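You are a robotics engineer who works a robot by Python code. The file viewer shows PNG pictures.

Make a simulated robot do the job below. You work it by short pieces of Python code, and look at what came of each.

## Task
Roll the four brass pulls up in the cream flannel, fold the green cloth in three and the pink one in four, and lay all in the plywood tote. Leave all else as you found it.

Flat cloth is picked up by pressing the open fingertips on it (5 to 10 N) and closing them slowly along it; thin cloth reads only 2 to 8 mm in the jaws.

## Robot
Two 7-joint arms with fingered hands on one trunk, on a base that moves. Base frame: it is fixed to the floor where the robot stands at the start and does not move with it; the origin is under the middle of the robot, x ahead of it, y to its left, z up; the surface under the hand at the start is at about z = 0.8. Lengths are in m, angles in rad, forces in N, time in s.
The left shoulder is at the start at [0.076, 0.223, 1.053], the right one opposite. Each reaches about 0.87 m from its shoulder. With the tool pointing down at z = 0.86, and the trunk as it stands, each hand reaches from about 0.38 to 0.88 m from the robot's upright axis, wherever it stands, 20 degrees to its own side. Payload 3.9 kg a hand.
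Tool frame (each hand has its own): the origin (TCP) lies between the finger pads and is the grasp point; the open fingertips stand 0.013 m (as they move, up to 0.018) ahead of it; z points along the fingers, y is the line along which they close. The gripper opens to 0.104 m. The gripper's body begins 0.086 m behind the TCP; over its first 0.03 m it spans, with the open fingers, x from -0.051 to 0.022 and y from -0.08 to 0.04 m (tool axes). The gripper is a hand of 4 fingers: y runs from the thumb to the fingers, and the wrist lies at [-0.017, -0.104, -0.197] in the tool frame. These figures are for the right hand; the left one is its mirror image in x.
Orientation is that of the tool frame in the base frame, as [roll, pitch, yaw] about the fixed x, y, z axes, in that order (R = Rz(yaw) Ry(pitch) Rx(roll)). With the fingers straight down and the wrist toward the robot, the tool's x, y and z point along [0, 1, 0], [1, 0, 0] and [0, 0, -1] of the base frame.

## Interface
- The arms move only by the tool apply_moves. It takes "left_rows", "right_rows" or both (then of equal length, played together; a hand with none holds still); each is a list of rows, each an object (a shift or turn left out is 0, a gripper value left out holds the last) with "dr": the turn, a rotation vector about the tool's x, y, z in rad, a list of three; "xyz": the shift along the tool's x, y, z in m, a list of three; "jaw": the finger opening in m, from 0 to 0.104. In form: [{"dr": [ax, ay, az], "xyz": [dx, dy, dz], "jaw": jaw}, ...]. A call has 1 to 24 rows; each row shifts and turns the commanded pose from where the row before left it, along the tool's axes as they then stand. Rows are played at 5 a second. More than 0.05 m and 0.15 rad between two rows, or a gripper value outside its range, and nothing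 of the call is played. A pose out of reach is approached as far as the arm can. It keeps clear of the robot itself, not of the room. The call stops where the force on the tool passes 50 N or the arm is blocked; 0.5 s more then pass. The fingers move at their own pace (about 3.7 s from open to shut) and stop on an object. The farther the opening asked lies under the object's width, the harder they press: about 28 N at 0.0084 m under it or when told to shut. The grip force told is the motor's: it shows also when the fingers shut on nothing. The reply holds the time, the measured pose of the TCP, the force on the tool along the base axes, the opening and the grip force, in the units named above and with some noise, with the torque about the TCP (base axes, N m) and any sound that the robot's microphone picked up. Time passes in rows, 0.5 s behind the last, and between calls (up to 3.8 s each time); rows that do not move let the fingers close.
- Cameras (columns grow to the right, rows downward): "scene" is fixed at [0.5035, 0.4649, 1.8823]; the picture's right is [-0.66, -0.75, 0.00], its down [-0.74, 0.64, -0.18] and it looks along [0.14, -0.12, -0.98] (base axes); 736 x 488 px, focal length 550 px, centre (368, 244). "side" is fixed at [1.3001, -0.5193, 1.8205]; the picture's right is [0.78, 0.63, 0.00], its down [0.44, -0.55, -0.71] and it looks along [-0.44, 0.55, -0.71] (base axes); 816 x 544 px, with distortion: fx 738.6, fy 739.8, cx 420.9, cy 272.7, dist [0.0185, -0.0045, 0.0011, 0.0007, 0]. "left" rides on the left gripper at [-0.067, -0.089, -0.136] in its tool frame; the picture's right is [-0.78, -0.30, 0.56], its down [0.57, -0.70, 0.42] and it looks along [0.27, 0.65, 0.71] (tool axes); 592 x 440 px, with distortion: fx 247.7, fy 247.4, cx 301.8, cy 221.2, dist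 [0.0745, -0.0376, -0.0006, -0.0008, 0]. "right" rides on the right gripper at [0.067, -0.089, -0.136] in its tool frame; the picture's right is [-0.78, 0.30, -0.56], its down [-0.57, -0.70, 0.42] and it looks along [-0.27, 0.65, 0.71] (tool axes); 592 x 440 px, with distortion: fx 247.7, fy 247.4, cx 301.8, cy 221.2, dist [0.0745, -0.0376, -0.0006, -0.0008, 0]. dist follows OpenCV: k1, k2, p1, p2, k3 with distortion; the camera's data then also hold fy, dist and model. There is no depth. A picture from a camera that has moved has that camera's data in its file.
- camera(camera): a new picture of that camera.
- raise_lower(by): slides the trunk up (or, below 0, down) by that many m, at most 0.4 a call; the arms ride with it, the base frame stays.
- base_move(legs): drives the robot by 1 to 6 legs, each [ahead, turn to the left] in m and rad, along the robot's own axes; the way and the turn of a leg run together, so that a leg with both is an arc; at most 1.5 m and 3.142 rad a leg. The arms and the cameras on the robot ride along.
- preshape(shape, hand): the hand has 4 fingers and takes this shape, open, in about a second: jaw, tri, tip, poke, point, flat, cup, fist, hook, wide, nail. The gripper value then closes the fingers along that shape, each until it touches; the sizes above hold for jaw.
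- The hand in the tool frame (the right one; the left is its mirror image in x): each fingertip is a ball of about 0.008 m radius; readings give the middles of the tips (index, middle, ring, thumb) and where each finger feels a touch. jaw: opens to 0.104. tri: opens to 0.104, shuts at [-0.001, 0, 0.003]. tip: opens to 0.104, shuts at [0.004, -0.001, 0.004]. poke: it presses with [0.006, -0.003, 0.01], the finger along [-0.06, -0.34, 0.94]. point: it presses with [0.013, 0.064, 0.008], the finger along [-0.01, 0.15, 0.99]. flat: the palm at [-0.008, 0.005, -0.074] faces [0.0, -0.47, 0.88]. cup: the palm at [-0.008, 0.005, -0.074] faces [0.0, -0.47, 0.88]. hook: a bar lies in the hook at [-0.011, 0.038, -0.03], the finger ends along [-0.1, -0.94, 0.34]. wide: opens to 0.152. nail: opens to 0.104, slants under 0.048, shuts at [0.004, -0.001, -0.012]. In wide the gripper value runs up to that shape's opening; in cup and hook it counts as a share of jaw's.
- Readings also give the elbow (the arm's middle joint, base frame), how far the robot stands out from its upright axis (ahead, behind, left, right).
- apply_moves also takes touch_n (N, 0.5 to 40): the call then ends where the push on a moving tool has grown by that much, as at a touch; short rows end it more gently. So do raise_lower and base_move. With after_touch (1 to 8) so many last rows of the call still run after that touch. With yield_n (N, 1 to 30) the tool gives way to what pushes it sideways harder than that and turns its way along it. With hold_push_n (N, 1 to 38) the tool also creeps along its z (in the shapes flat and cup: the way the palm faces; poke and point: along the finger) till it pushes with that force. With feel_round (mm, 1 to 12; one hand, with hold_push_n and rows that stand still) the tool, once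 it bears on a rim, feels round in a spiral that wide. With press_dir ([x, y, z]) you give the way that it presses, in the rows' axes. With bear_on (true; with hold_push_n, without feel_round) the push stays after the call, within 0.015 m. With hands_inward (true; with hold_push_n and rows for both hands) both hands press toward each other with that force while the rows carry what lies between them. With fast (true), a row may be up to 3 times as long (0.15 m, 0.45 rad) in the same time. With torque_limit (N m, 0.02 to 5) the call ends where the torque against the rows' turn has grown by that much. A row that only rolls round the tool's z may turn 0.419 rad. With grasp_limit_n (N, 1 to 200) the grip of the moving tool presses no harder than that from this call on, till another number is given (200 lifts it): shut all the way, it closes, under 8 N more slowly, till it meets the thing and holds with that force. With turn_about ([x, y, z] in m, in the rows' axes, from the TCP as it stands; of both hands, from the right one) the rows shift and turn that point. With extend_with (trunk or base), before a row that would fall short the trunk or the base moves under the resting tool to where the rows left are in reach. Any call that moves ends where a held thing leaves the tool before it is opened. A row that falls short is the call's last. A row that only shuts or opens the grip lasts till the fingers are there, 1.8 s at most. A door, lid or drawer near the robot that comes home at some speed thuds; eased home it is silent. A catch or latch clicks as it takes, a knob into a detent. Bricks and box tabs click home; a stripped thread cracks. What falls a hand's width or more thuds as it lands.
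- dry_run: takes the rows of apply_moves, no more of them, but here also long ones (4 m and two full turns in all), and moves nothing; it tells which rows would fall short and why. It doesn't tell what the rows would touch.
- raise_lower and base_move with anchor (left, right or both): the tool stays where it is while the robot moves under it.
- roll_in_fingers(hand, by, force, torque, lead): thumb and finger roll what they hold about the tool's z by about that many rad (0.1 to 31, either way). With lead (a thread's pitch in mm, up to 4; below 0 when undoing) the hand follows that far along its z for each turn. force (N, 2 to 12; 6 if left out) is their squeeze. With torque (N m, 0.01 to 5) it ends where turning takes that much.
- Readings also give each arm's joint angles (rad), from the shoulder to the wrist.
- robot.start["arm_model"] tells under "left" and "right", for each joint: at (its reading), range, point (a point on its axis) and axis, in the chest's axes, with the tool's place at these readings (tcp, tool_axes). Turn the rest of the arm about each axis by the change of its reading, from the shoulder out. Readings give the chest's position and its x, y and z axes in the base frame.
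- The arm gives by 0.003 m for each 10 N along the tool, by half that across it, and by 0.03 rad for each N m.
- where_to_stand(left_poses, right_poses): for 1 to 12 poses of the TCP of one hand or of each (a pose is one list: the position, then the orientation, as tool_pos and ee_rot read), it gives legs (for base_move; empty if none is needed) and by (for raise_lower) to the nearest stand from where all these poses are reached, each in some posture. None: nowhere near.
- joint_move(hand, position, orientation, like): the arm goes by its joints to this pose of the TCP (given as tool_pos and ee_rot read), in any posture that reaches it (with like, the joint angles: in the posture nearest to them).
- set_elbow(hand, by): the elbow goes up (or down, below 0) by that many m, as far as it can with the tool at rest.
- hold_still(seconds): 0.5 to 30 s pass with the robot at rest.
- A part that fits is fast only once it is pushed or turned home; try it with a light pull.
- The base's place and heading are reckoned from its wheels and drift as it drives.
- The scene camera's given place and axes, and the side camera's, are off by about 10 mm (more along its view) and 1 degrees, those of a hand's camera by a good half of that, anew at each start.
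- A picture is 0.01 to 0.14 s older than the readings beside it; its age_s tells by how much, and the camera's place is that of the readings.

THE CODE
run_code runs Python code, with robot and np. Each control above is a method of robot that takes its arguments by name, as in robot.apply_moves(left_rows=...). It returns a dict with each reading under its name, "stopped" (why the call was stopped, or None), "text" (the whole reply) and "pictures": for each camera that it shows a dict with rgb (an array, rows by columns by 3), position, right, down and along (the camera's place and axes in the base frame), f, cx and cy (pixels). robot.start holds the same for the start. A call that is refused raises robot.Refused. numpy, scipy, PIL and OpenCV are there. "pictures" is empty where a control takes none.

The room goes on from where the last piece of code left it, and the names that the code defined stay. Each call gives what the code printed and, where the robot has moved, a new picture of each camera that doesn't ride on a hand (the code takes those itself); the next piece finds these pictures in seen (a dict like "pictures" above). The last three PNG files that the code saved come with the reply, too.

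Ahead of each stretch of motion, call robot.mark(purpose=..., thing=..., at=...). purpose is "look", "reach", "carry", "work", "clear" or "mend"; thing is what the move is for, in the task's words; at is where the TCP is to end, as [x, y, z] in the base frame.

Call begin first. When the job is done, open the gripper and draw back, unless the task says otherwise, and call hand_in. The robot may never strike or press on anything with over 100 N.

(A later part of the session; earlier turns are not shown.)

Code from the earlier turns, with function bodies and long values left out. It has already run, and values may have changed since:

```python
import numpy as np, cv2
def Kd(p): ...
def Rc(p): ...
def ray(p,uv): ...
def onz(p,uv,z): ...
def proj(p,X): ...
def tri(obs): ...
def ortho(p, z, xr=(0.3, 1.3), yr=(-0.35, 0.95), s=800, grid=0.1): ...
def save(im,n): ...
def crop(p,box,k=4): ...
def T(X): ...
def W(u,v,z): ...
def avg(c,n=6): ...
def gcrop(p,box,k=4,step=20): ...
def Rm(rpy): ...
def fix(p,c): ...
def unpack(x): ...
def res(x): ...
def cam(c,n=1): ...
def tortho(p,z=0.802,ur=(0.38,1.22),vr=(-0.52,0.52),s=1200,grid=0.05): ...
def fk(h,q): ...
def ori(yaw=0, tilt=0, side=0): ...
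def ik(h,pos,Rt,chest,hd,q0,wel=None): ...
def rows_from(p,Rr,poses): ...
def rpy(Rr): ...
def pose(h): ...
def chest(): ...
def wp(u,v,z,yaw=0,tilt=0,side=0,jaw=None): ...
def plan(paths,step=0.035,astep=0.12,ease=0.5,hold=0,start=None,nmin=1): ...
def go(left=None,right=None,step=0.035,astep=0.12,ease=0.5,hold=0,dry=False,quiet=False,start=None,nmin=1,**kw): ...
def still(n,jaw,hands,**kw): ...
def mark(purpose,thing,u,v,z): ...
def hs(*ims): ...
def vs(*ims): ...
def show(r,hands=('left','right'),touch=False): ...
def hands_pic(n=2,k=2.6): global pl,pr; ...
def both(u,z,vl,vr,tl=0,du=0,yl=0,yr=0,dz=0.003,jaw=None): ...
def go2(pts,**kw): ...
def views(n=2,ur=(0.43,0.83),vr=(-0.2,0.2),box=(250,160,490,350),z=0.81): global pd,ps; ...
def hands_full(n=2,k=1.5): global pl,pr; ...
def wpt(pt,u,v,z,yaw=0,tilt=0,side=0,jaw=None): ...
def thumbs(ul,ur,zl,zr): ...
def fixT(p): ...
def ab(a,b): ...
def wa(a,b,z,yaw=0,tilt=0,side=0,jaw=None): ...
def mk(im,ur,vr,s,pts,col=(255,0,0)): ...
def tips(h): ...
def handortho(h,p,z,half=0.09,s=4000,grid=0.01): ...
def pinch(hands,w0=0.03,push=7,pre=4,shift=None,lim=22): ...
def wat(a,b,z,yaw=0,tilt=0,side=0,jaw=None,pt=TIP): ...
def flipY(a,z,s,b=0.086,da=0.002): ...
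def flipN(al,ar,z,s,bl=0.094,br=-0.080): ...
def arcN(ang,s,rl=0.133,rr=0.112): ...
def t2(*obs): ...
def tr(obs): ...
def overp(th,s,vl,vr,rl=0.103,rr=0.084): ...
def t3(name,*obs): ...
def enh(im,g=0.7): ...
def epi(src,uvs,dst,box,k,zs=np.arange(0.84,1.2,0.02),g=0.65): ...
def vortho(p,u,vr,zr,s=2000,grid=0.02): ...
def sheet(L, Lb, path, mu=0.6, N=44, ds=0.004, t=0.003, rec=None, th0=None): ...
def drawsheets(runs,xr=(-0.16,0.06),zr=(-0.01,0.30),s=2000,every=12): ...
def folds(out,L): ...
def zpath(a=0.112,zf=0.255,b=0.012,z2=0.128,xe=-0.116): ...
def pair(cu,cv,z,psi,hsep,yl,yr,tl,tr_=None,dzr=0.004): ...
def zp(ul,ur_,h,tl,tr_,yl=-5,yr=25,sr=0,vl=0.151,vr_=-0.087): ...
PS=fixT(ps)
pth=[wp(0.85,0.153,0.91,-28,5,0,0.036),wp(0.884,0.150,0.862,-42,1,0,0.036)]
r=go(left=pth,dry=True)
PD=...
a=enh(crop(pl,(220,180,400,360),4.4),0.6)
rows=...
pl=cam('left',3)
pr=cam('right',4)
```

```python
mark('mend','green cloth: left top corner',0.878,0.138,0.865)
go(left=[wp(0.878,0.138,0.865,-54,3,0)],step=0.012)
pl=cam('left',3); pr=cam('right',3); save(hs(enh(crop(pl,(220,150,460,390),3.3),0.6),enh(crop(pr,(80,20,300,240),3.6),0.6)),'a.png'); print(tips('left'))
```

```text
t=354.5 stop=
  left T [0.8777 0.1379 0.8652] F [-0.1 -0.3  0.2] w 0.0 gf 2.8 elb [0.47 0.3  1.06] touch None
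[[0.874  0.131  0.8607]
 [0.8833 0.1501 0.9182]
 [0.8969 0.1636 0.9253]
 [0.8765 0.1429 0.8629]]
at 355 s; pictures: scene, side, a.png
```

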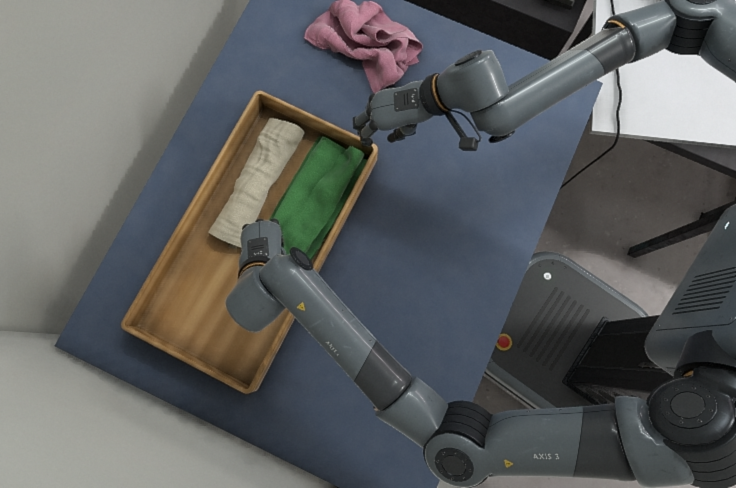

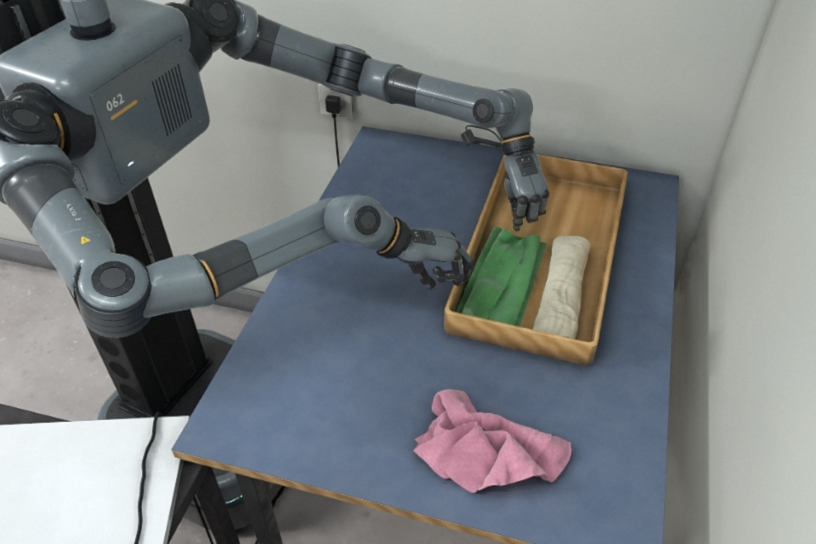

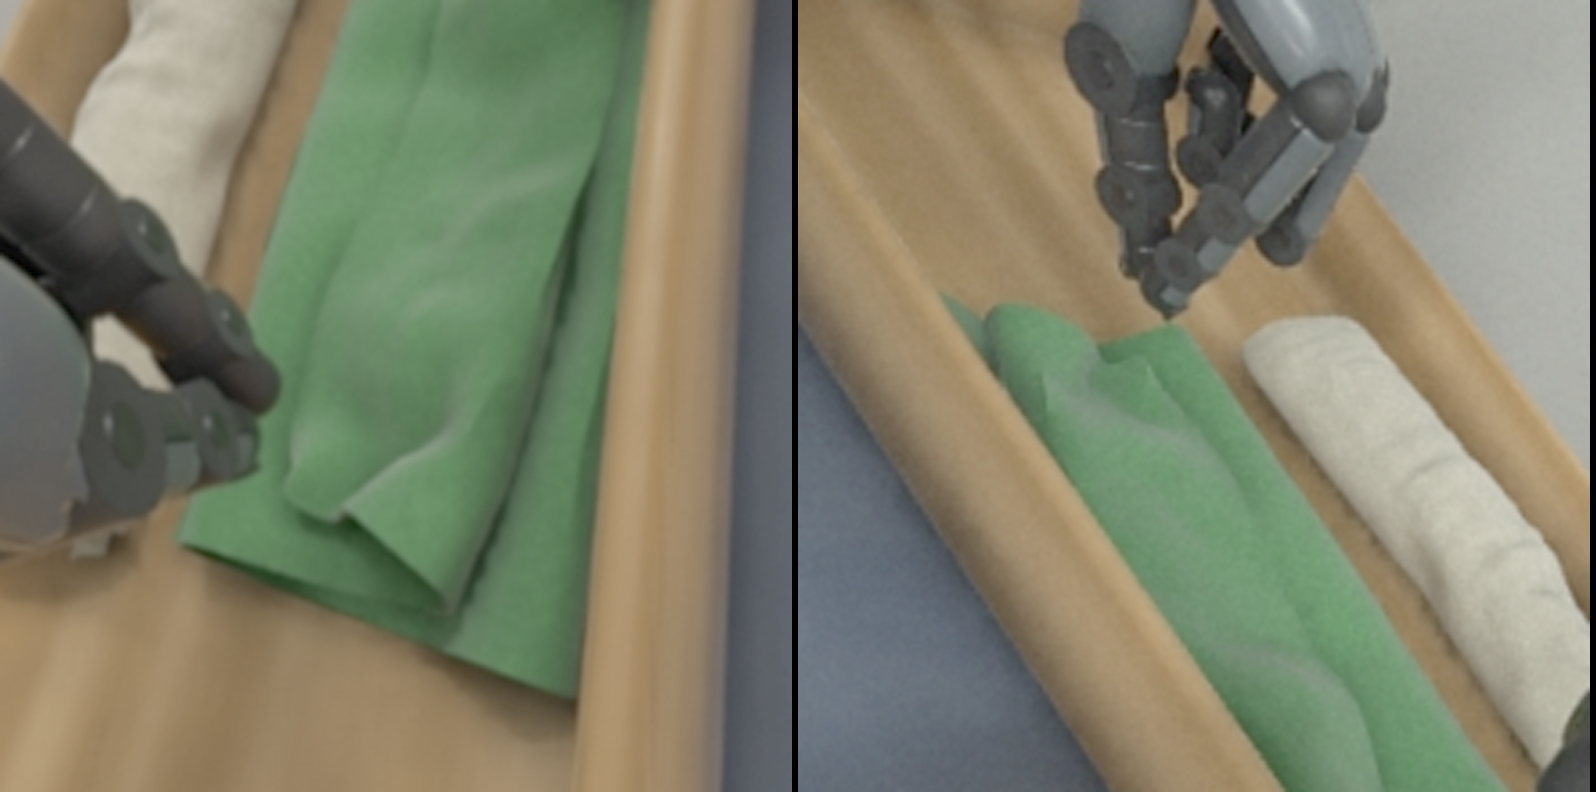

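```python
pl=cam('left',10); pr=cam('right',8); pd=cam('side',8); PD=fixT(pd)
save(hs(enh(gcrop(pl,(285,250,385,360),7,10),0.6),enh(gcrop(pr,(120,90,200,150),9,10),0.6)),'a.png')
save(hs(epi(pl,[(325,305),(307,300),(356,334),(345,315)],PD,(490,215,545,265),15,np.arange(0.805,0.85,0.005)),epi(pl,[(325,305),(307,300),(356,334),(345,315)],pr,(120,90,200,150),10,np.arange(0.805,0.85,0.005))),'b.png')
```

```text
at 355 s; pictures: a.png, b.png
```

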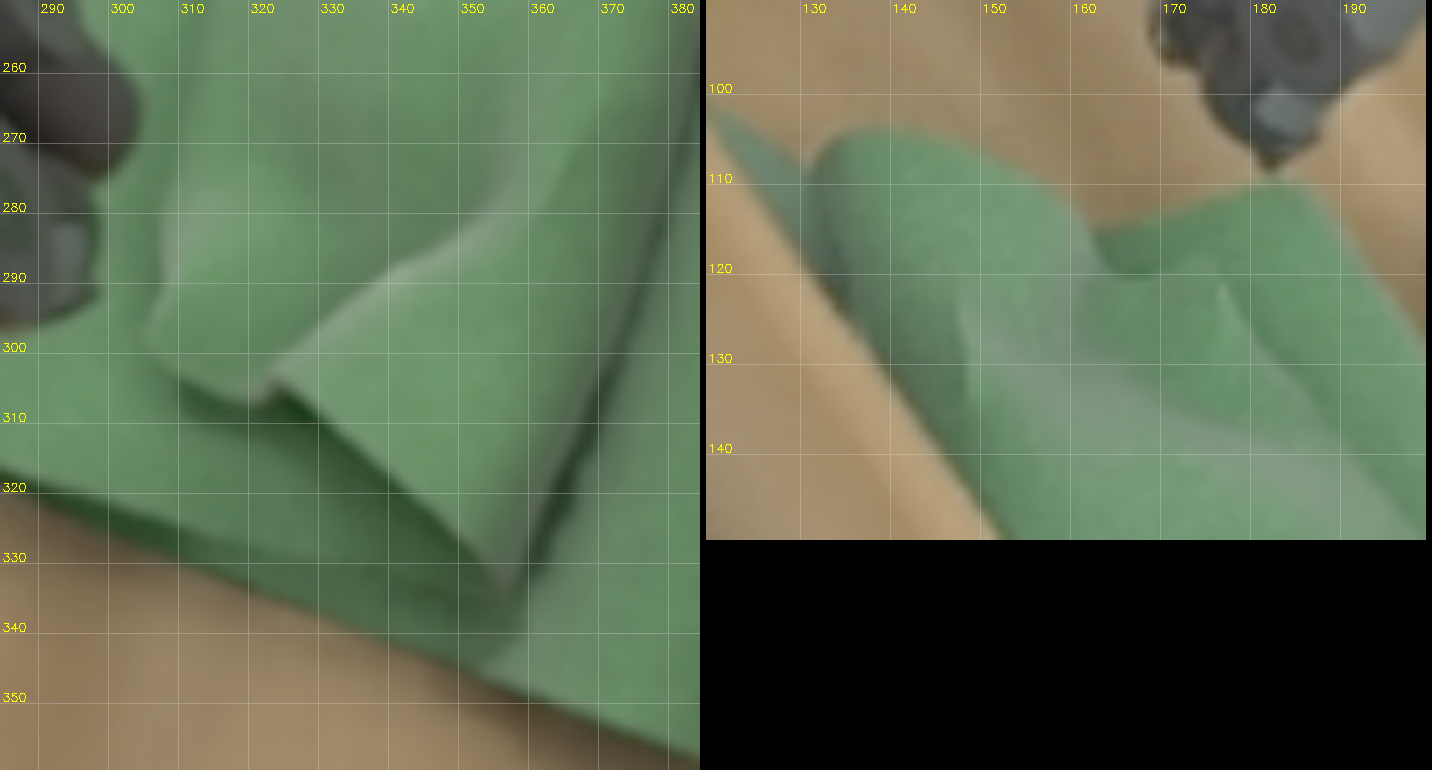

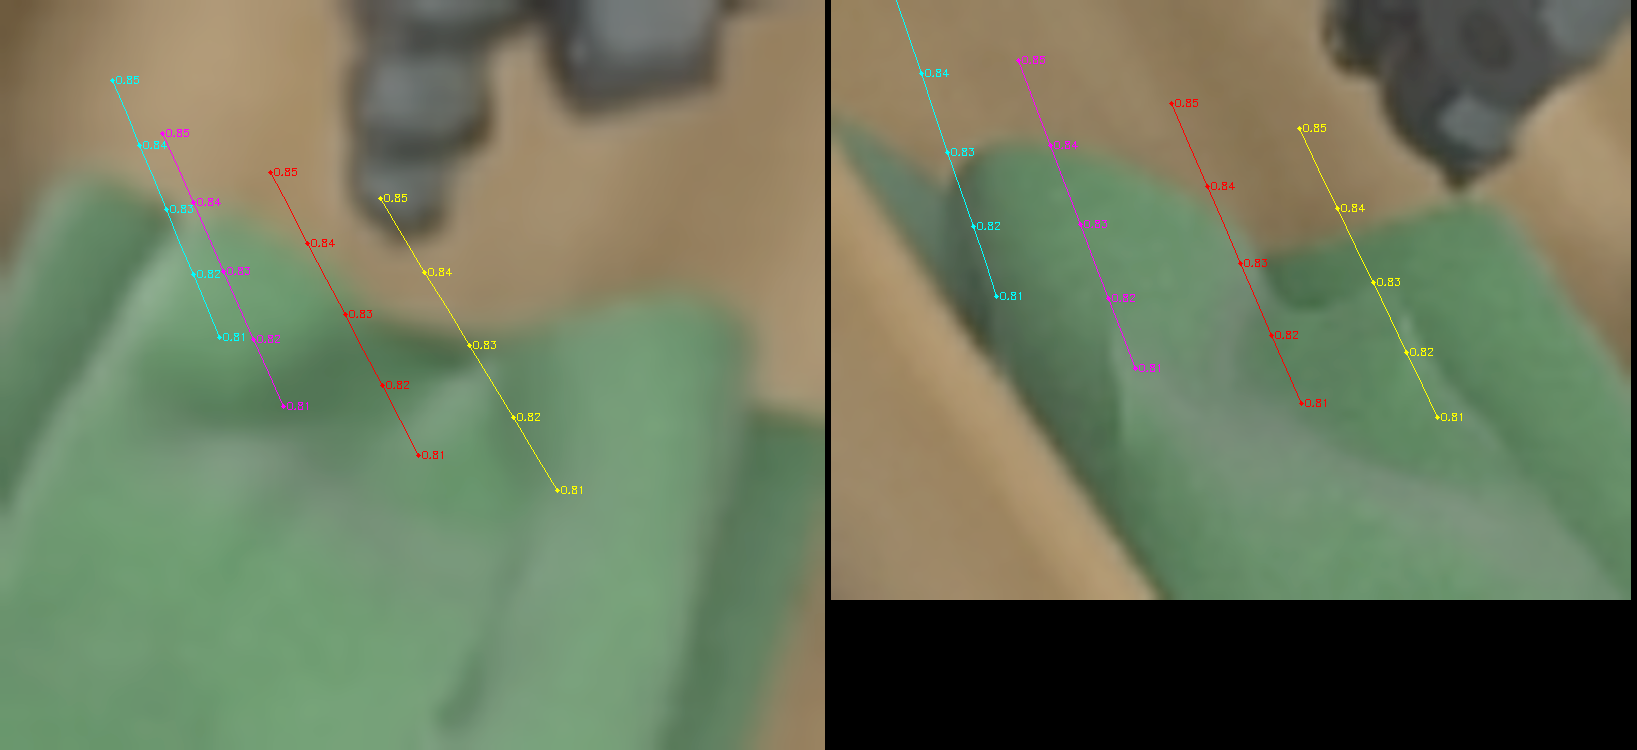

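```python
for uv,z in [((325,305),0.834),((345,323),0.836),((307,300),0.827),((356,334),0.826),((330,329),0.815),((330,336),0.81)]: print(uv,T(onz(pl,uv,z)))
TH_=np.array([0,-0.0245,0.003])
pth=[wpt(TH_,0.856,0.172,0.85,-68,18,0,0.034),wpt(TH_,0.854,0.172,0.826,-72,24,0,0.034),wpt(TH_,0.857,0.160,0.8205,-72,24,0,0.034),wpt(TH_,0.862,0.142,0.8205,-72,24,0,0.034)]
r=go(left=pth,dry=True)
if 'every row is in reach' in r['text']:
    mark('mend','green cloth: left top corner',0.869,0.121,0.833)
    go(left=pth,step=[0.02,0.012,0.008,0.008]); print(tips('left'))
    pl=cam('left',4); pr=cam('right',4); save(hs(enh(crop(pl,(220,180,420,380),4),0.6),enh(crop(pr,(100,50,240,190),5.7),0.6)),'a.png')
```

```text
(325, 305) [0.8644 0.1487 0.834 ]
(345, 323) [0.8459 0.1576 0.836 ]
(307, 300) [0.8859 0.1464 0.827 ]
(356, 334) [0.8422 0.1617 0.826 ]
(330, 329) [0.868 0.162 0.815]
(330, 336) [0.8699 0.1665 0.81  ]
DRY 6 rows: every row is in reach
left fingertips at the last pose, as now bent (base frame): [[0.753, 0.439, 0.831], [0.747, 0.473, 0.877], [0.758, 0.49, 0.883], [0.753, 0.452, 0.828]]
t=357.5 stop=
  left T [0.869  0.1223 0.8336] F [ 0.2  0.  -0.3] w 0.0363 gf 0.1 elb [0.49 0.26 1.05] touch None
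[[0.8677 0.0969 0.8399]
 [0.8725 0.1469 0.874 ]
 [0.8885 0.1584 0.8803]
 [0.862  0.1434 0.8203]]
at 358 s; pictures: scene, side, a.png
```

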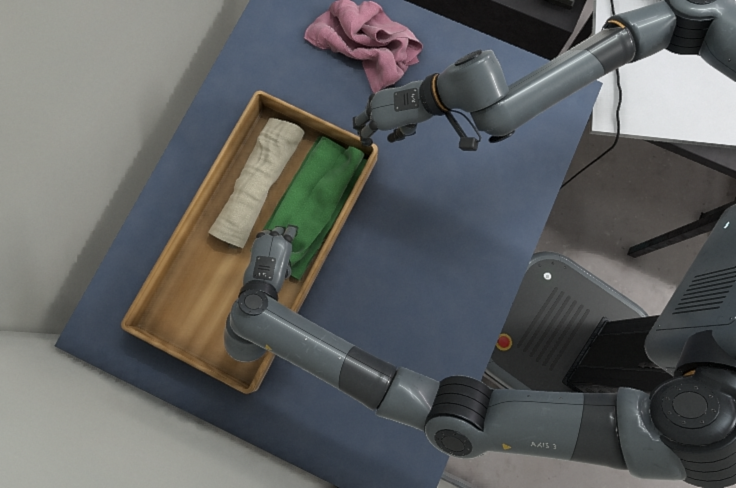

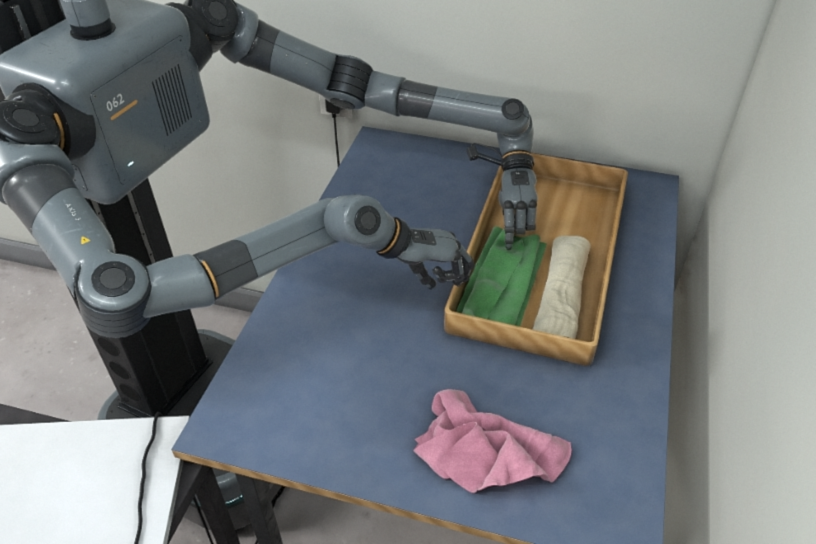

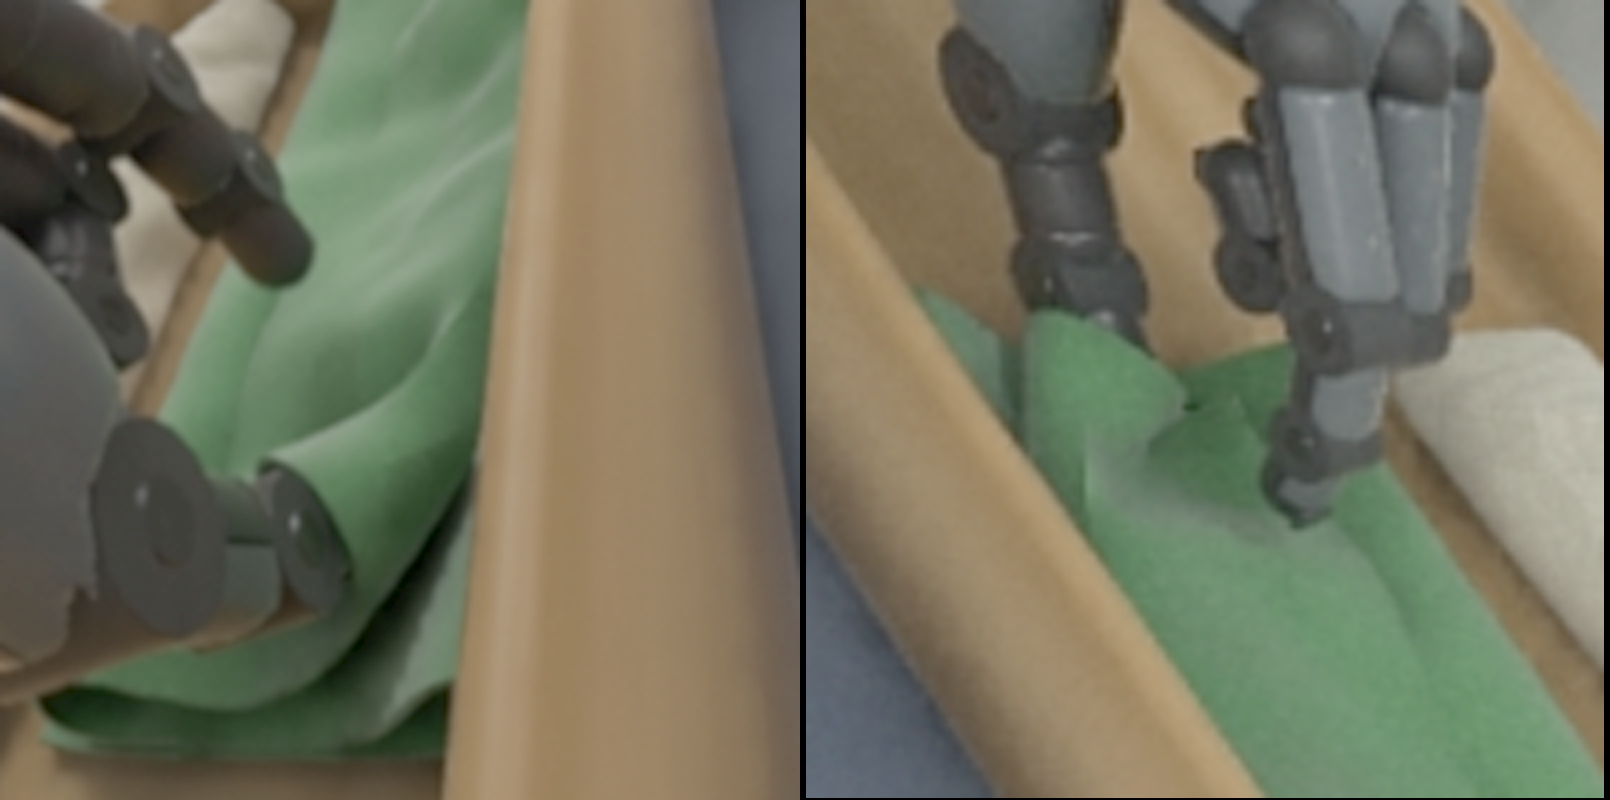

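```python
ps_=[]
for j,du,dz in [(0.028,0.003,0.002),(0.022,0.006,0.004),(0.016,0.007,0.005),(0.012,0.007,0.005),(0.0,0.007,0.005)]:
    w_=wpt(np.array([0,-(max(j,0.006)/2+0.008),0.003]),0.862+du,0.141,0.8205+dz,-72,24,0); ps_.append((w_[0],w_[1],j))
rows=rows_from(*pose('left'),ps_)+[{'jaw':0.0}]*2
r=show(robot.apply_moves(left_rows=rows,grasp_limit_n=13),('left',)); print(tips('left'))
pl=cam('left',3); a=enh(crop(pl,(220,180,420,380),4),0.6)
if r['left_finger_force']>5:
    mark('mend','green cloth: lift by the corner',0.87,0.125,0.875)
    go(left=[wp(0.87,0.125,0.875,-62,18,0)],step=0.012)
pl=cam('left',3); pr=cam('right',3); save(hs(a,enh(crop(pl,(220,180,420,380),4),0.6)),'a.png'); save(enh(crop(pr,(60,20,330,320),3),0.6),'b.png')
```

```text
t=359.4 stop=
  left T [0.8716 0.1329 0.8324] F [ 0.3 -0.1 -0.2] w 0.0 gf 0.0 elb [0.49 0.26 1.05] touch None
[[0.8669 0.1254 0.8305]
 [0.8748 0.1573 0.8729]
 [0.8907 0.1688 0.8795]
 [0.8693 0.1406 0.8259]]
at 360 s; pictures: scene, side, a.png, b.png
```

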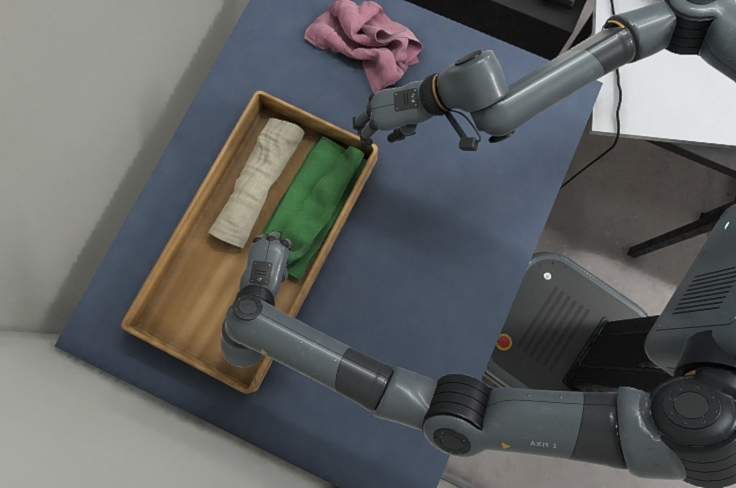

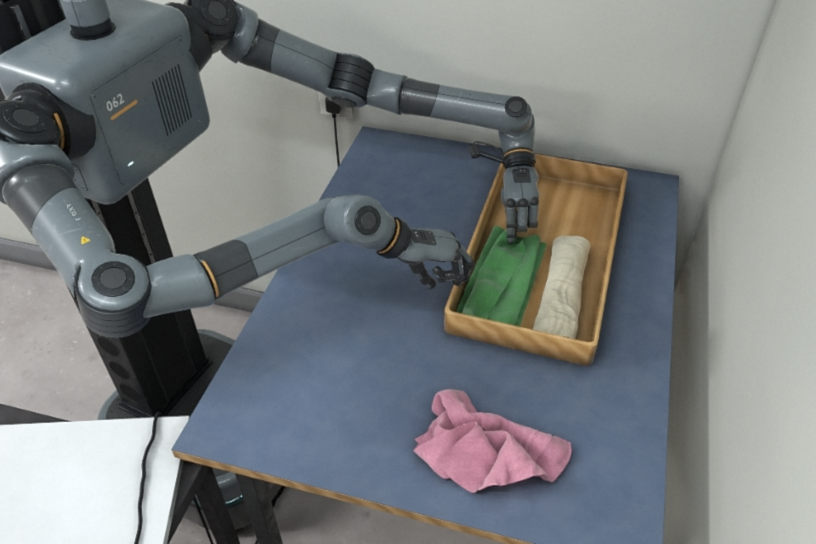

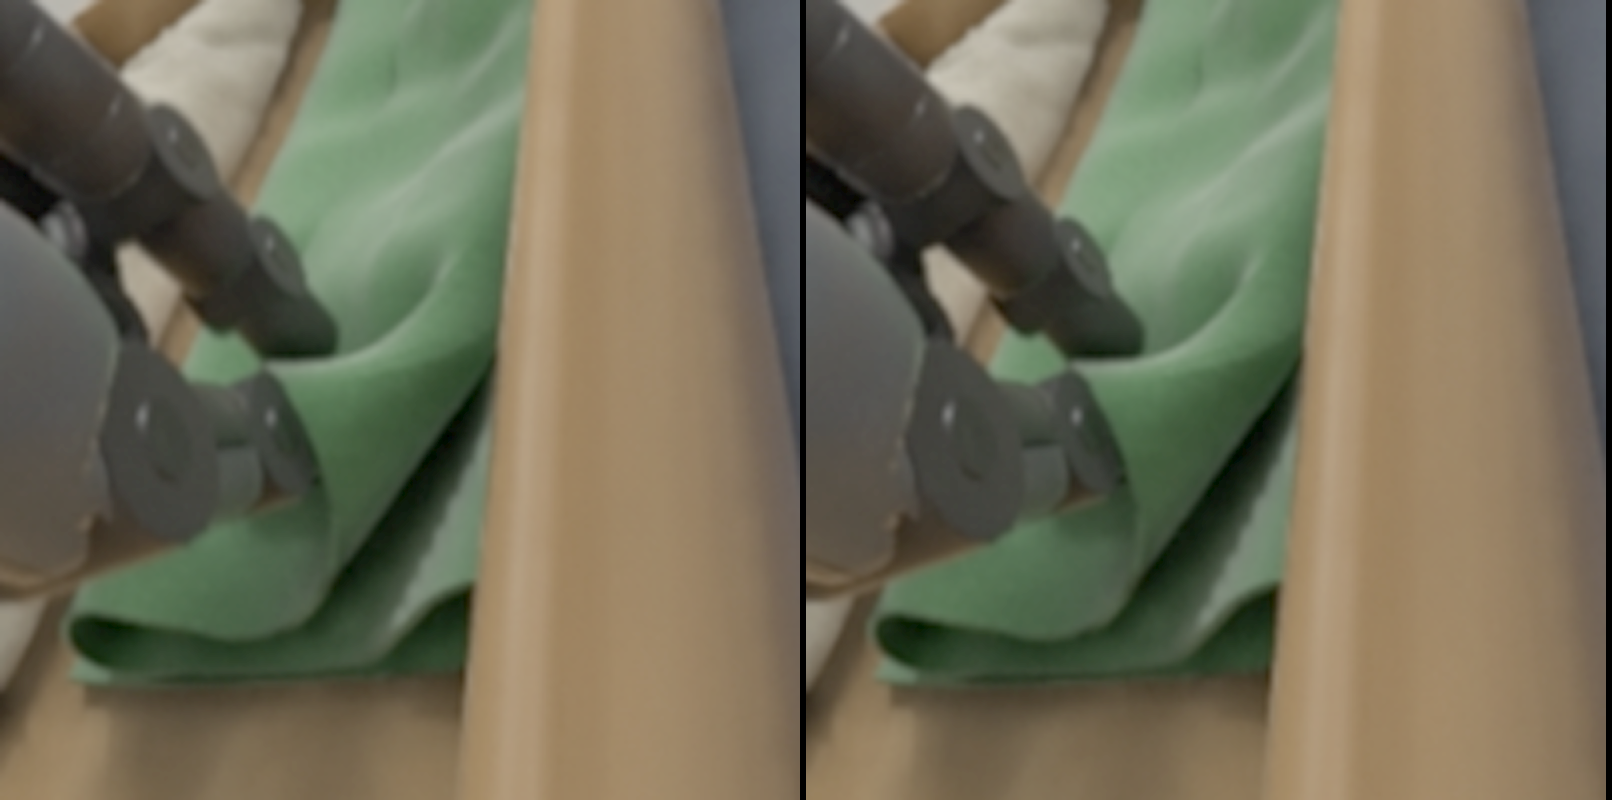

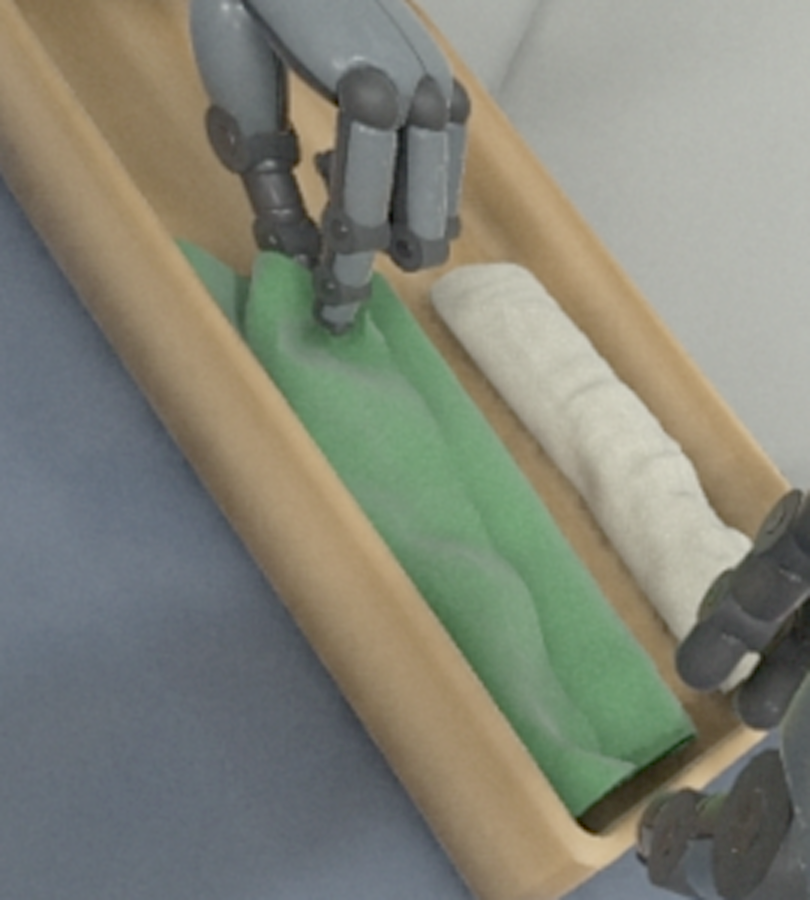

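```python
r=still(3,0.0,('left',),grasp_limit_n=13); print(tips('left'),r['left_touch'])
if r['left_finger_force']>5:
    mark('mend','green cloth: lift by the corner',0.87,0.125,0.875)
    go(left=[wp(0.87,0.125,0.875,-62,18,0)],step=0.012)
pl=cam('left',3); pr=cam('right',3); save(hs(enh(crop(pl,(220,180,420,380),4.5),0.6),enh(crop(pr,(60,20,330,320),3),0.6)),'a.png')
```

```text
t=360.6 stop=
  left T [0.8715 0.1328 0.8324] F [ 0.3 -0.1 -0.2] w 0.0 gf 13.2 elb [0.49 0.26 1.05] touch None
Traceback (most recent call last):
  File "code138", line 1, in <module>
    r=still(3,0.0,('left',),grasp_limit_n=13); print(tips('left'),r['left_touch'])
                                                                  ~^^^^^^^^^^^^^^
KeyError: 'left_touch'
at 361 s; pictures: scene, side
```

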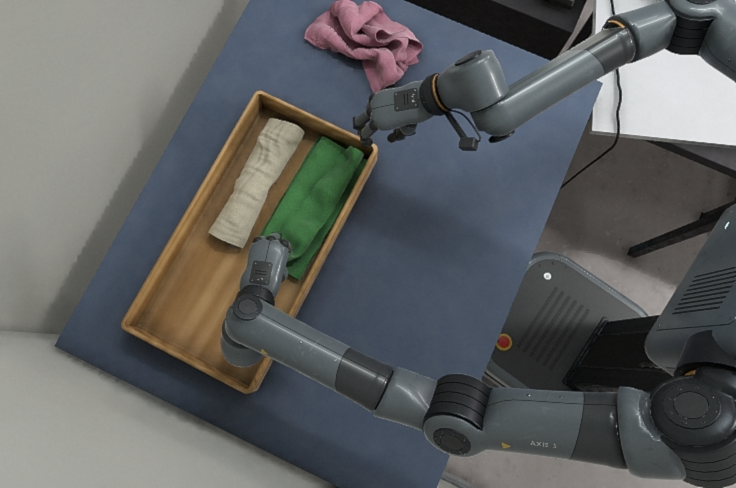

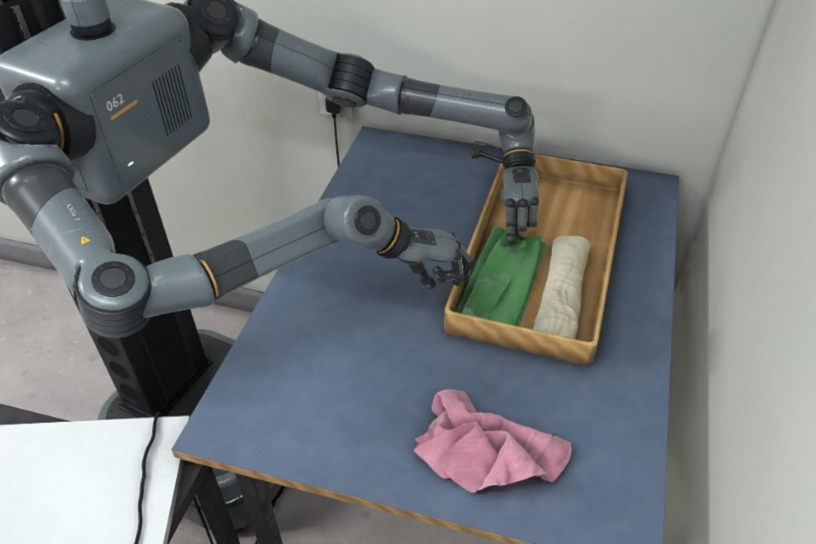

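```python
import inspect
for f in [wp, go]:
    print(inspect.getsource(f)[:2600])
ps=cam('scene',2); pd=cam('side',2); pl=cam('left',2); pr=cam('right',2)
save(hs(crop(ps,(0,0,736,488),1.2),crop(pd,(0,0,816,544),1.08)),'a.png')
save(hs(enh(crop(pl,(0,0,592,440),1.4),0.7),enh(crop(pr,(0,0,592,440),1.4),0.7)),'b.png')
save(tortho(fixT(ps),0.81,(0.42,1.2),(-0.5,0.5),1000,0.05),'c.png')
```

```text
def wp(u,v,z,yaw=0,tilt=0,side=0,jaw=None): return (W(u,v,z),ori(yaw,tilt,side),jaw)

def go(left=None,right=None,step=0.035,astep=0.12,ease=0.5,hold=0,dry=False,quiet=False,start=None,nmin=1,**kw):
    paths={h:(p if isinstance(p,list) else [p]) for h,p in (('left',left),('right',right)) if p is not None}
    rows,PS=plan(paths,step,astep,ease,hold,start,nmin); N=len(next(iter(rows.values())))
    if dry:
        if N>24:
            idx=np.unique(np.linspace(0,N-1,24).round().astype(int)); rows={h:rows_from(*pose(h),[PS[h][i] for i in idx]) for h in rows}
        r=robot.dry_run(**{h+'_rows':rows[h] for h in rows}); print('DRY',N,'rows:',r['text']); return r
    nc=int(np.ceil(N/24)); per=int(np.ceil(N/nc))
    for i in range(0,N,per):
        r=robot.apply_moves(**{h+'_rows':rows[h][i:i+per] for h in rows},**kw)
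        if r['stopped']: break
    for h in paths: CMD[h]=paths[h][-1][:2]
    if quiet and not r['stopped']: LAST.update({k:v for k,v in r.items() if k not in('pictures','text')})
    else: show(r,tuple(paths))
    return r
at 361 s; pictures: a.png, b.png, c.png
```

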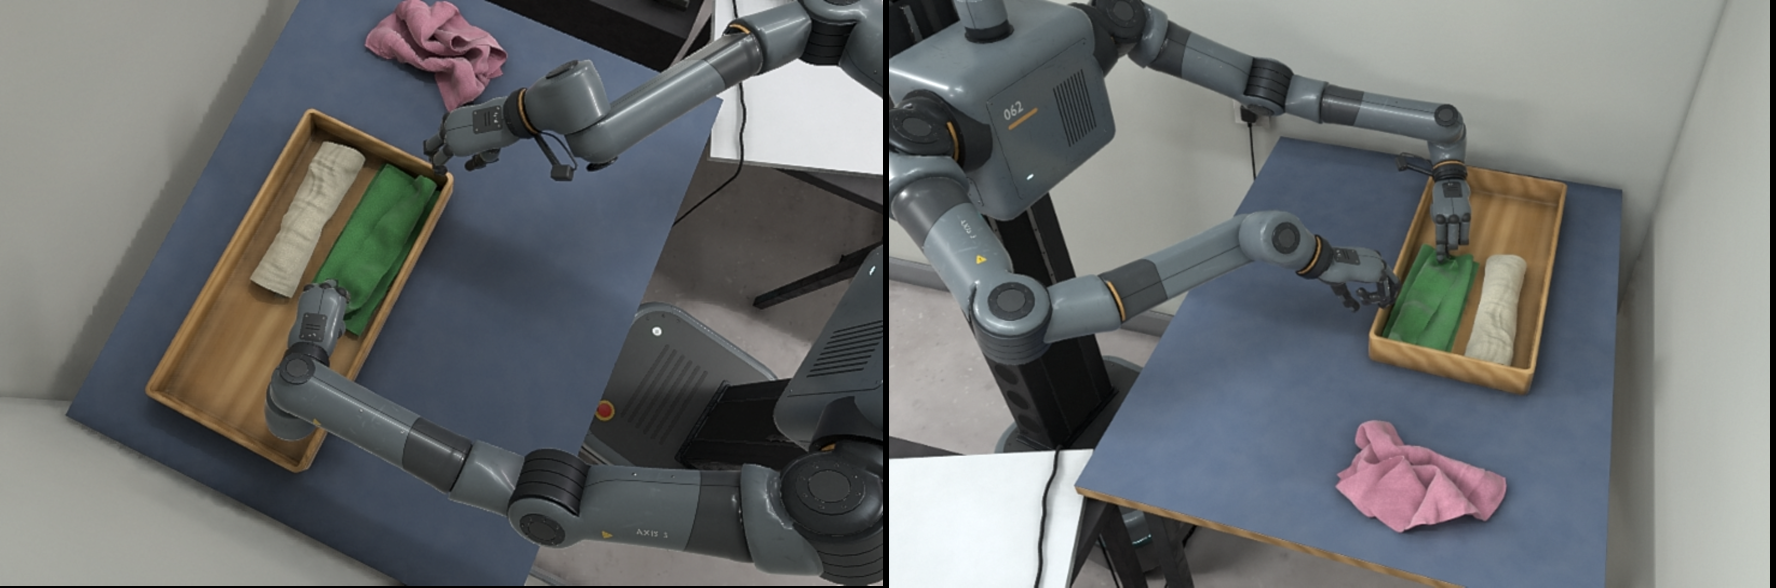

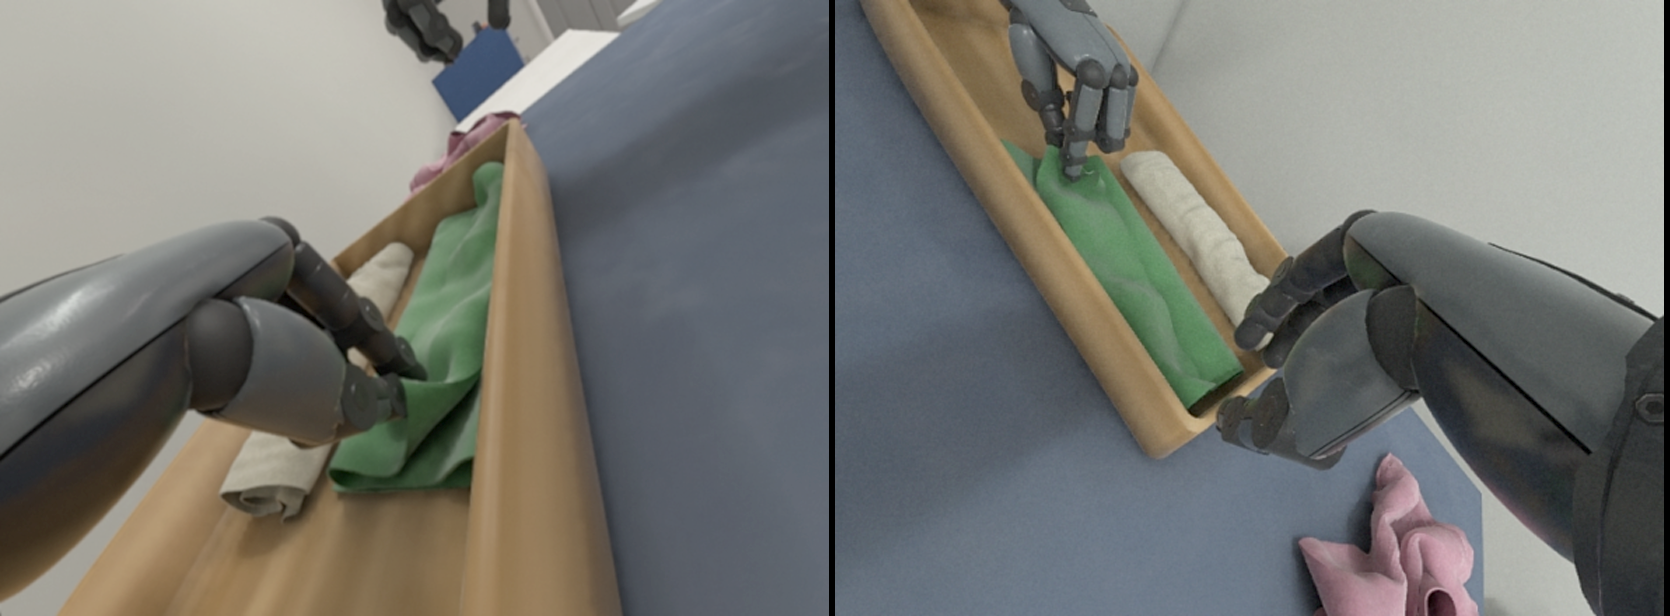

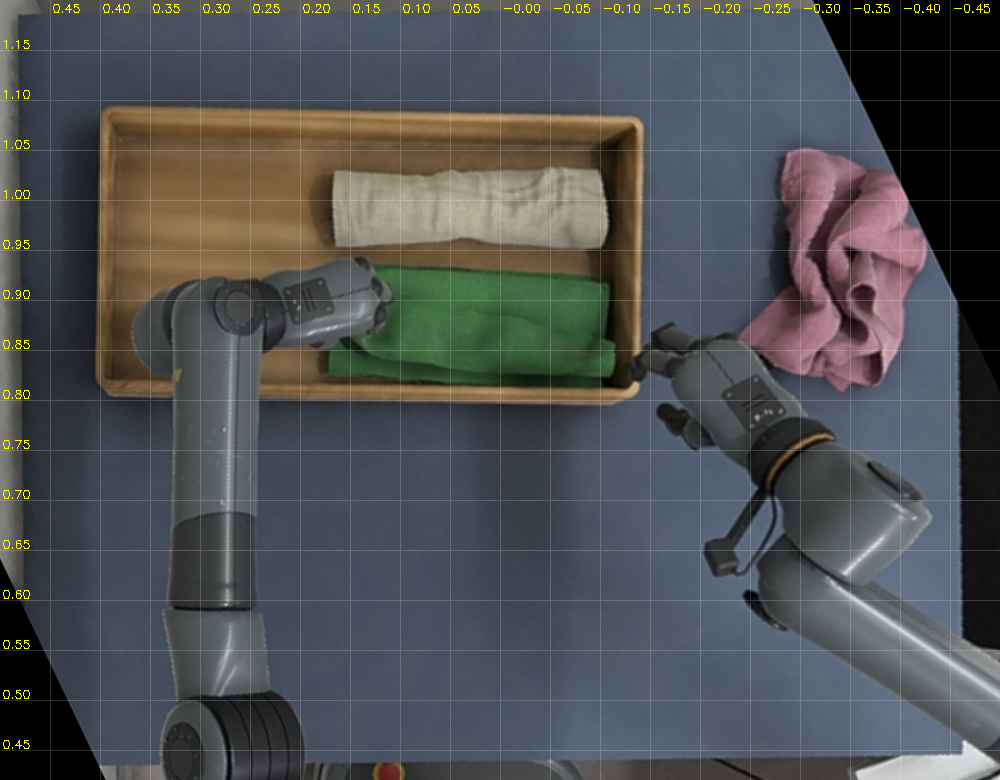

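```python
mark('mend','green cloth',0.875,0.115,0.945)
r=go(left=[wp(0.872,0.128,0.872,-62,18,0),wp(0.875,0.115,0.945,-40,10,-20)],step=0.02)
ps=cam('scene',2); pd=cam('side',2); pl=cam('left',2); pr=cam('right',2)
save(hs(crop(ps,(150,60,450,360),2.6),crop(pd,(380,100,680,400),2.6)),'a.png')
save(hs(enh(crop(pl,(0,0,592,440),1.4),0.7),enh(crop(pr,(0,0,592,440),1.4),0.7)),'b.png')
```

```text
t=362.5 stop=
  left T [0.875  0.116  0.9459] F [ 1.1 -0.6  0. ] w 0.0 gf 13.0 elb [0.48 0.31 1.07] touch None
at 363 s; pictures: scene, side, a.png, b.png
```

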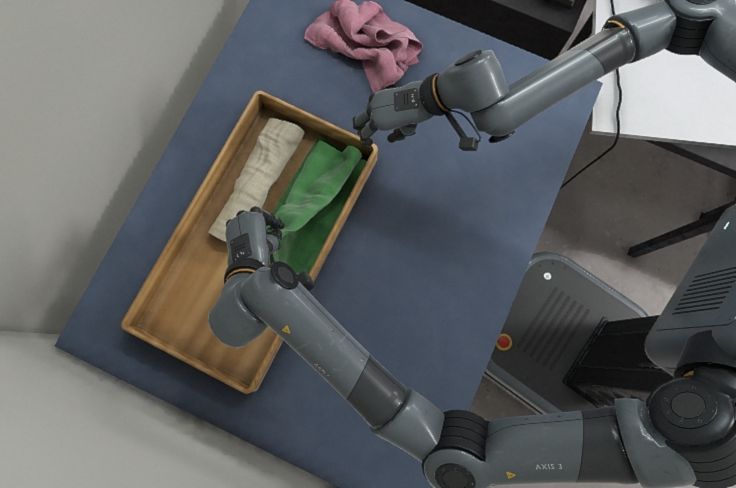

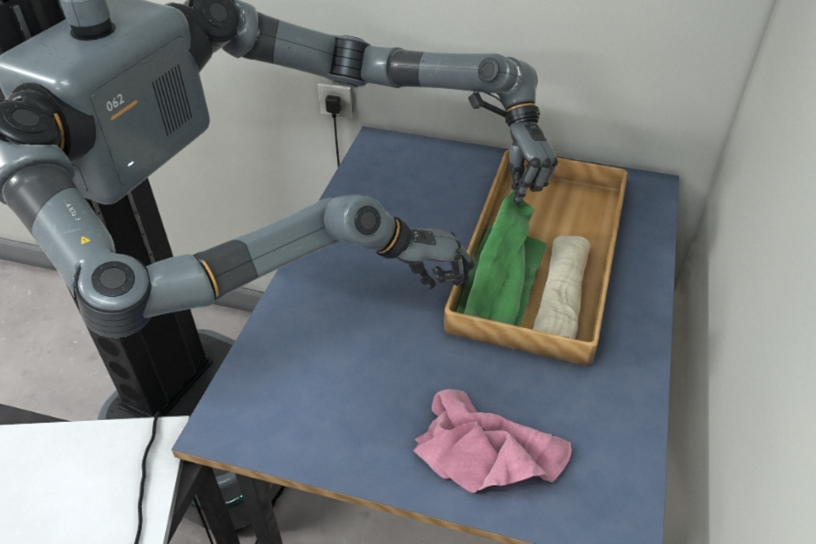

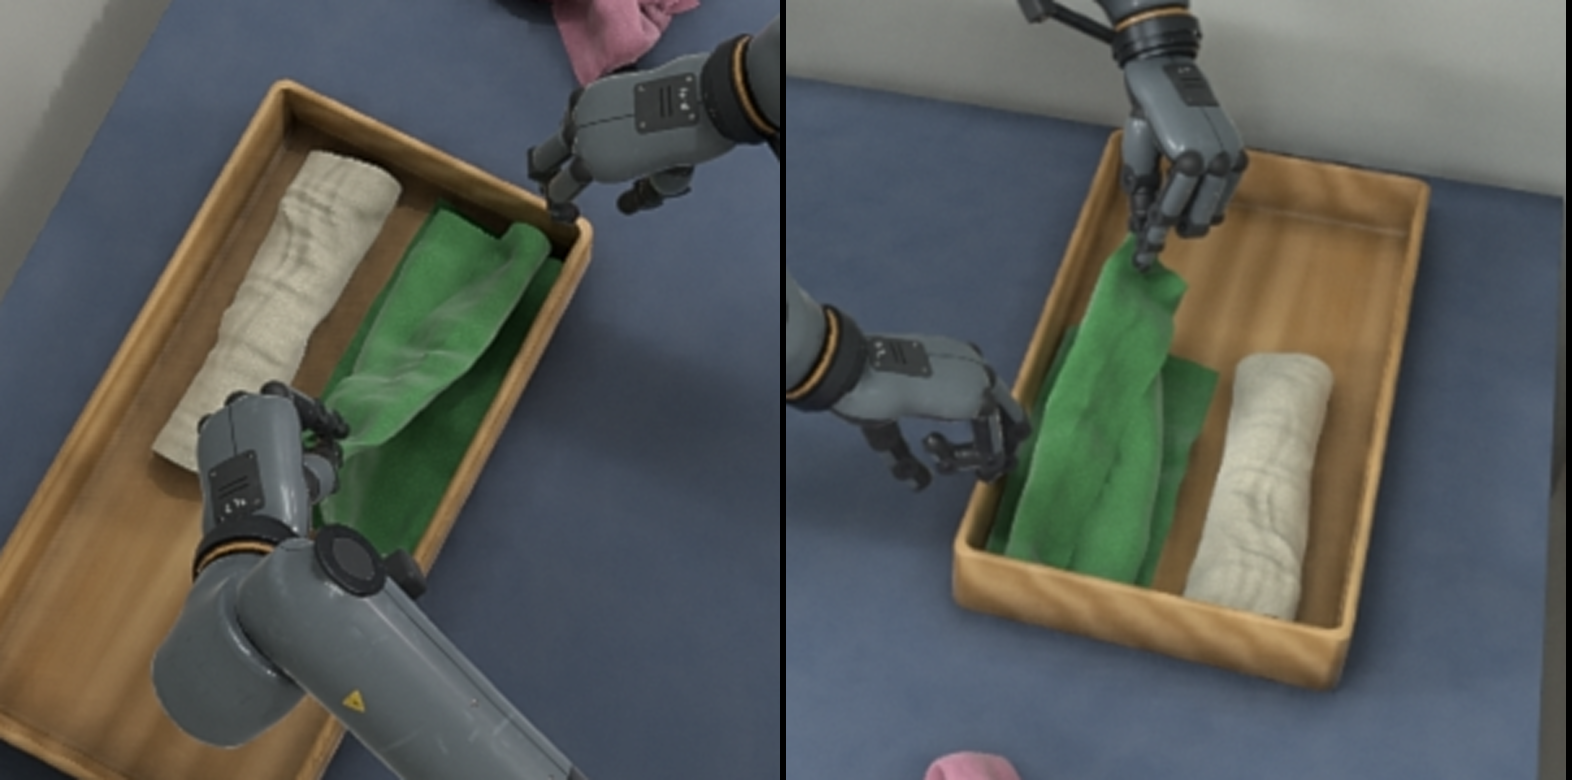

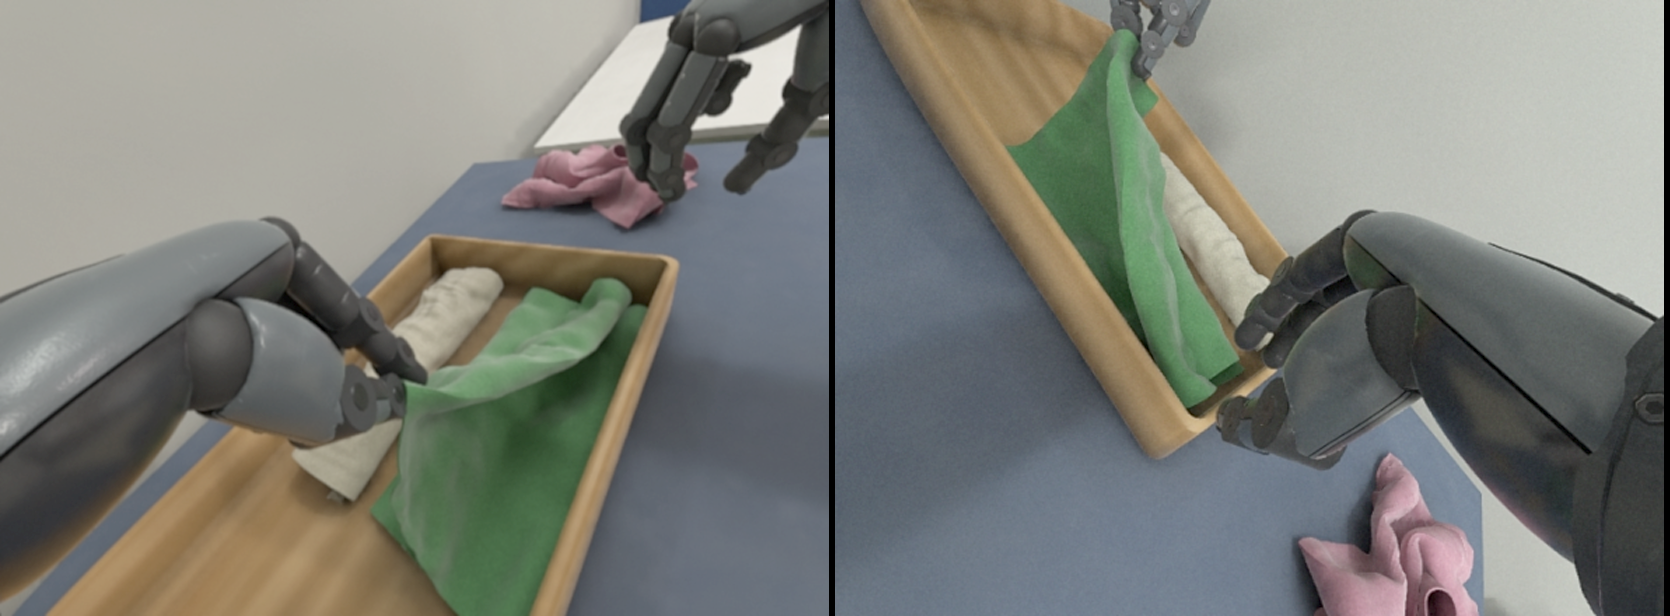

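```python
mark('mend','green cloth',0.87,0.06,1.10)
r=go(left=[wp(0.875,0.10,1.0,-30,6,-28),wp(0.87,0.06,1.10,-18,4,-35)],step=0.025)
```

```text
t=364.7 stop=
  left T [0.8702 0.0592 1.0995] F [ 1.8 -0.7 -0.8] w 0.0 gf 12.3 elb [0.49 0.31 1.11] touch None
at 365 s; pictures: scene, side
```

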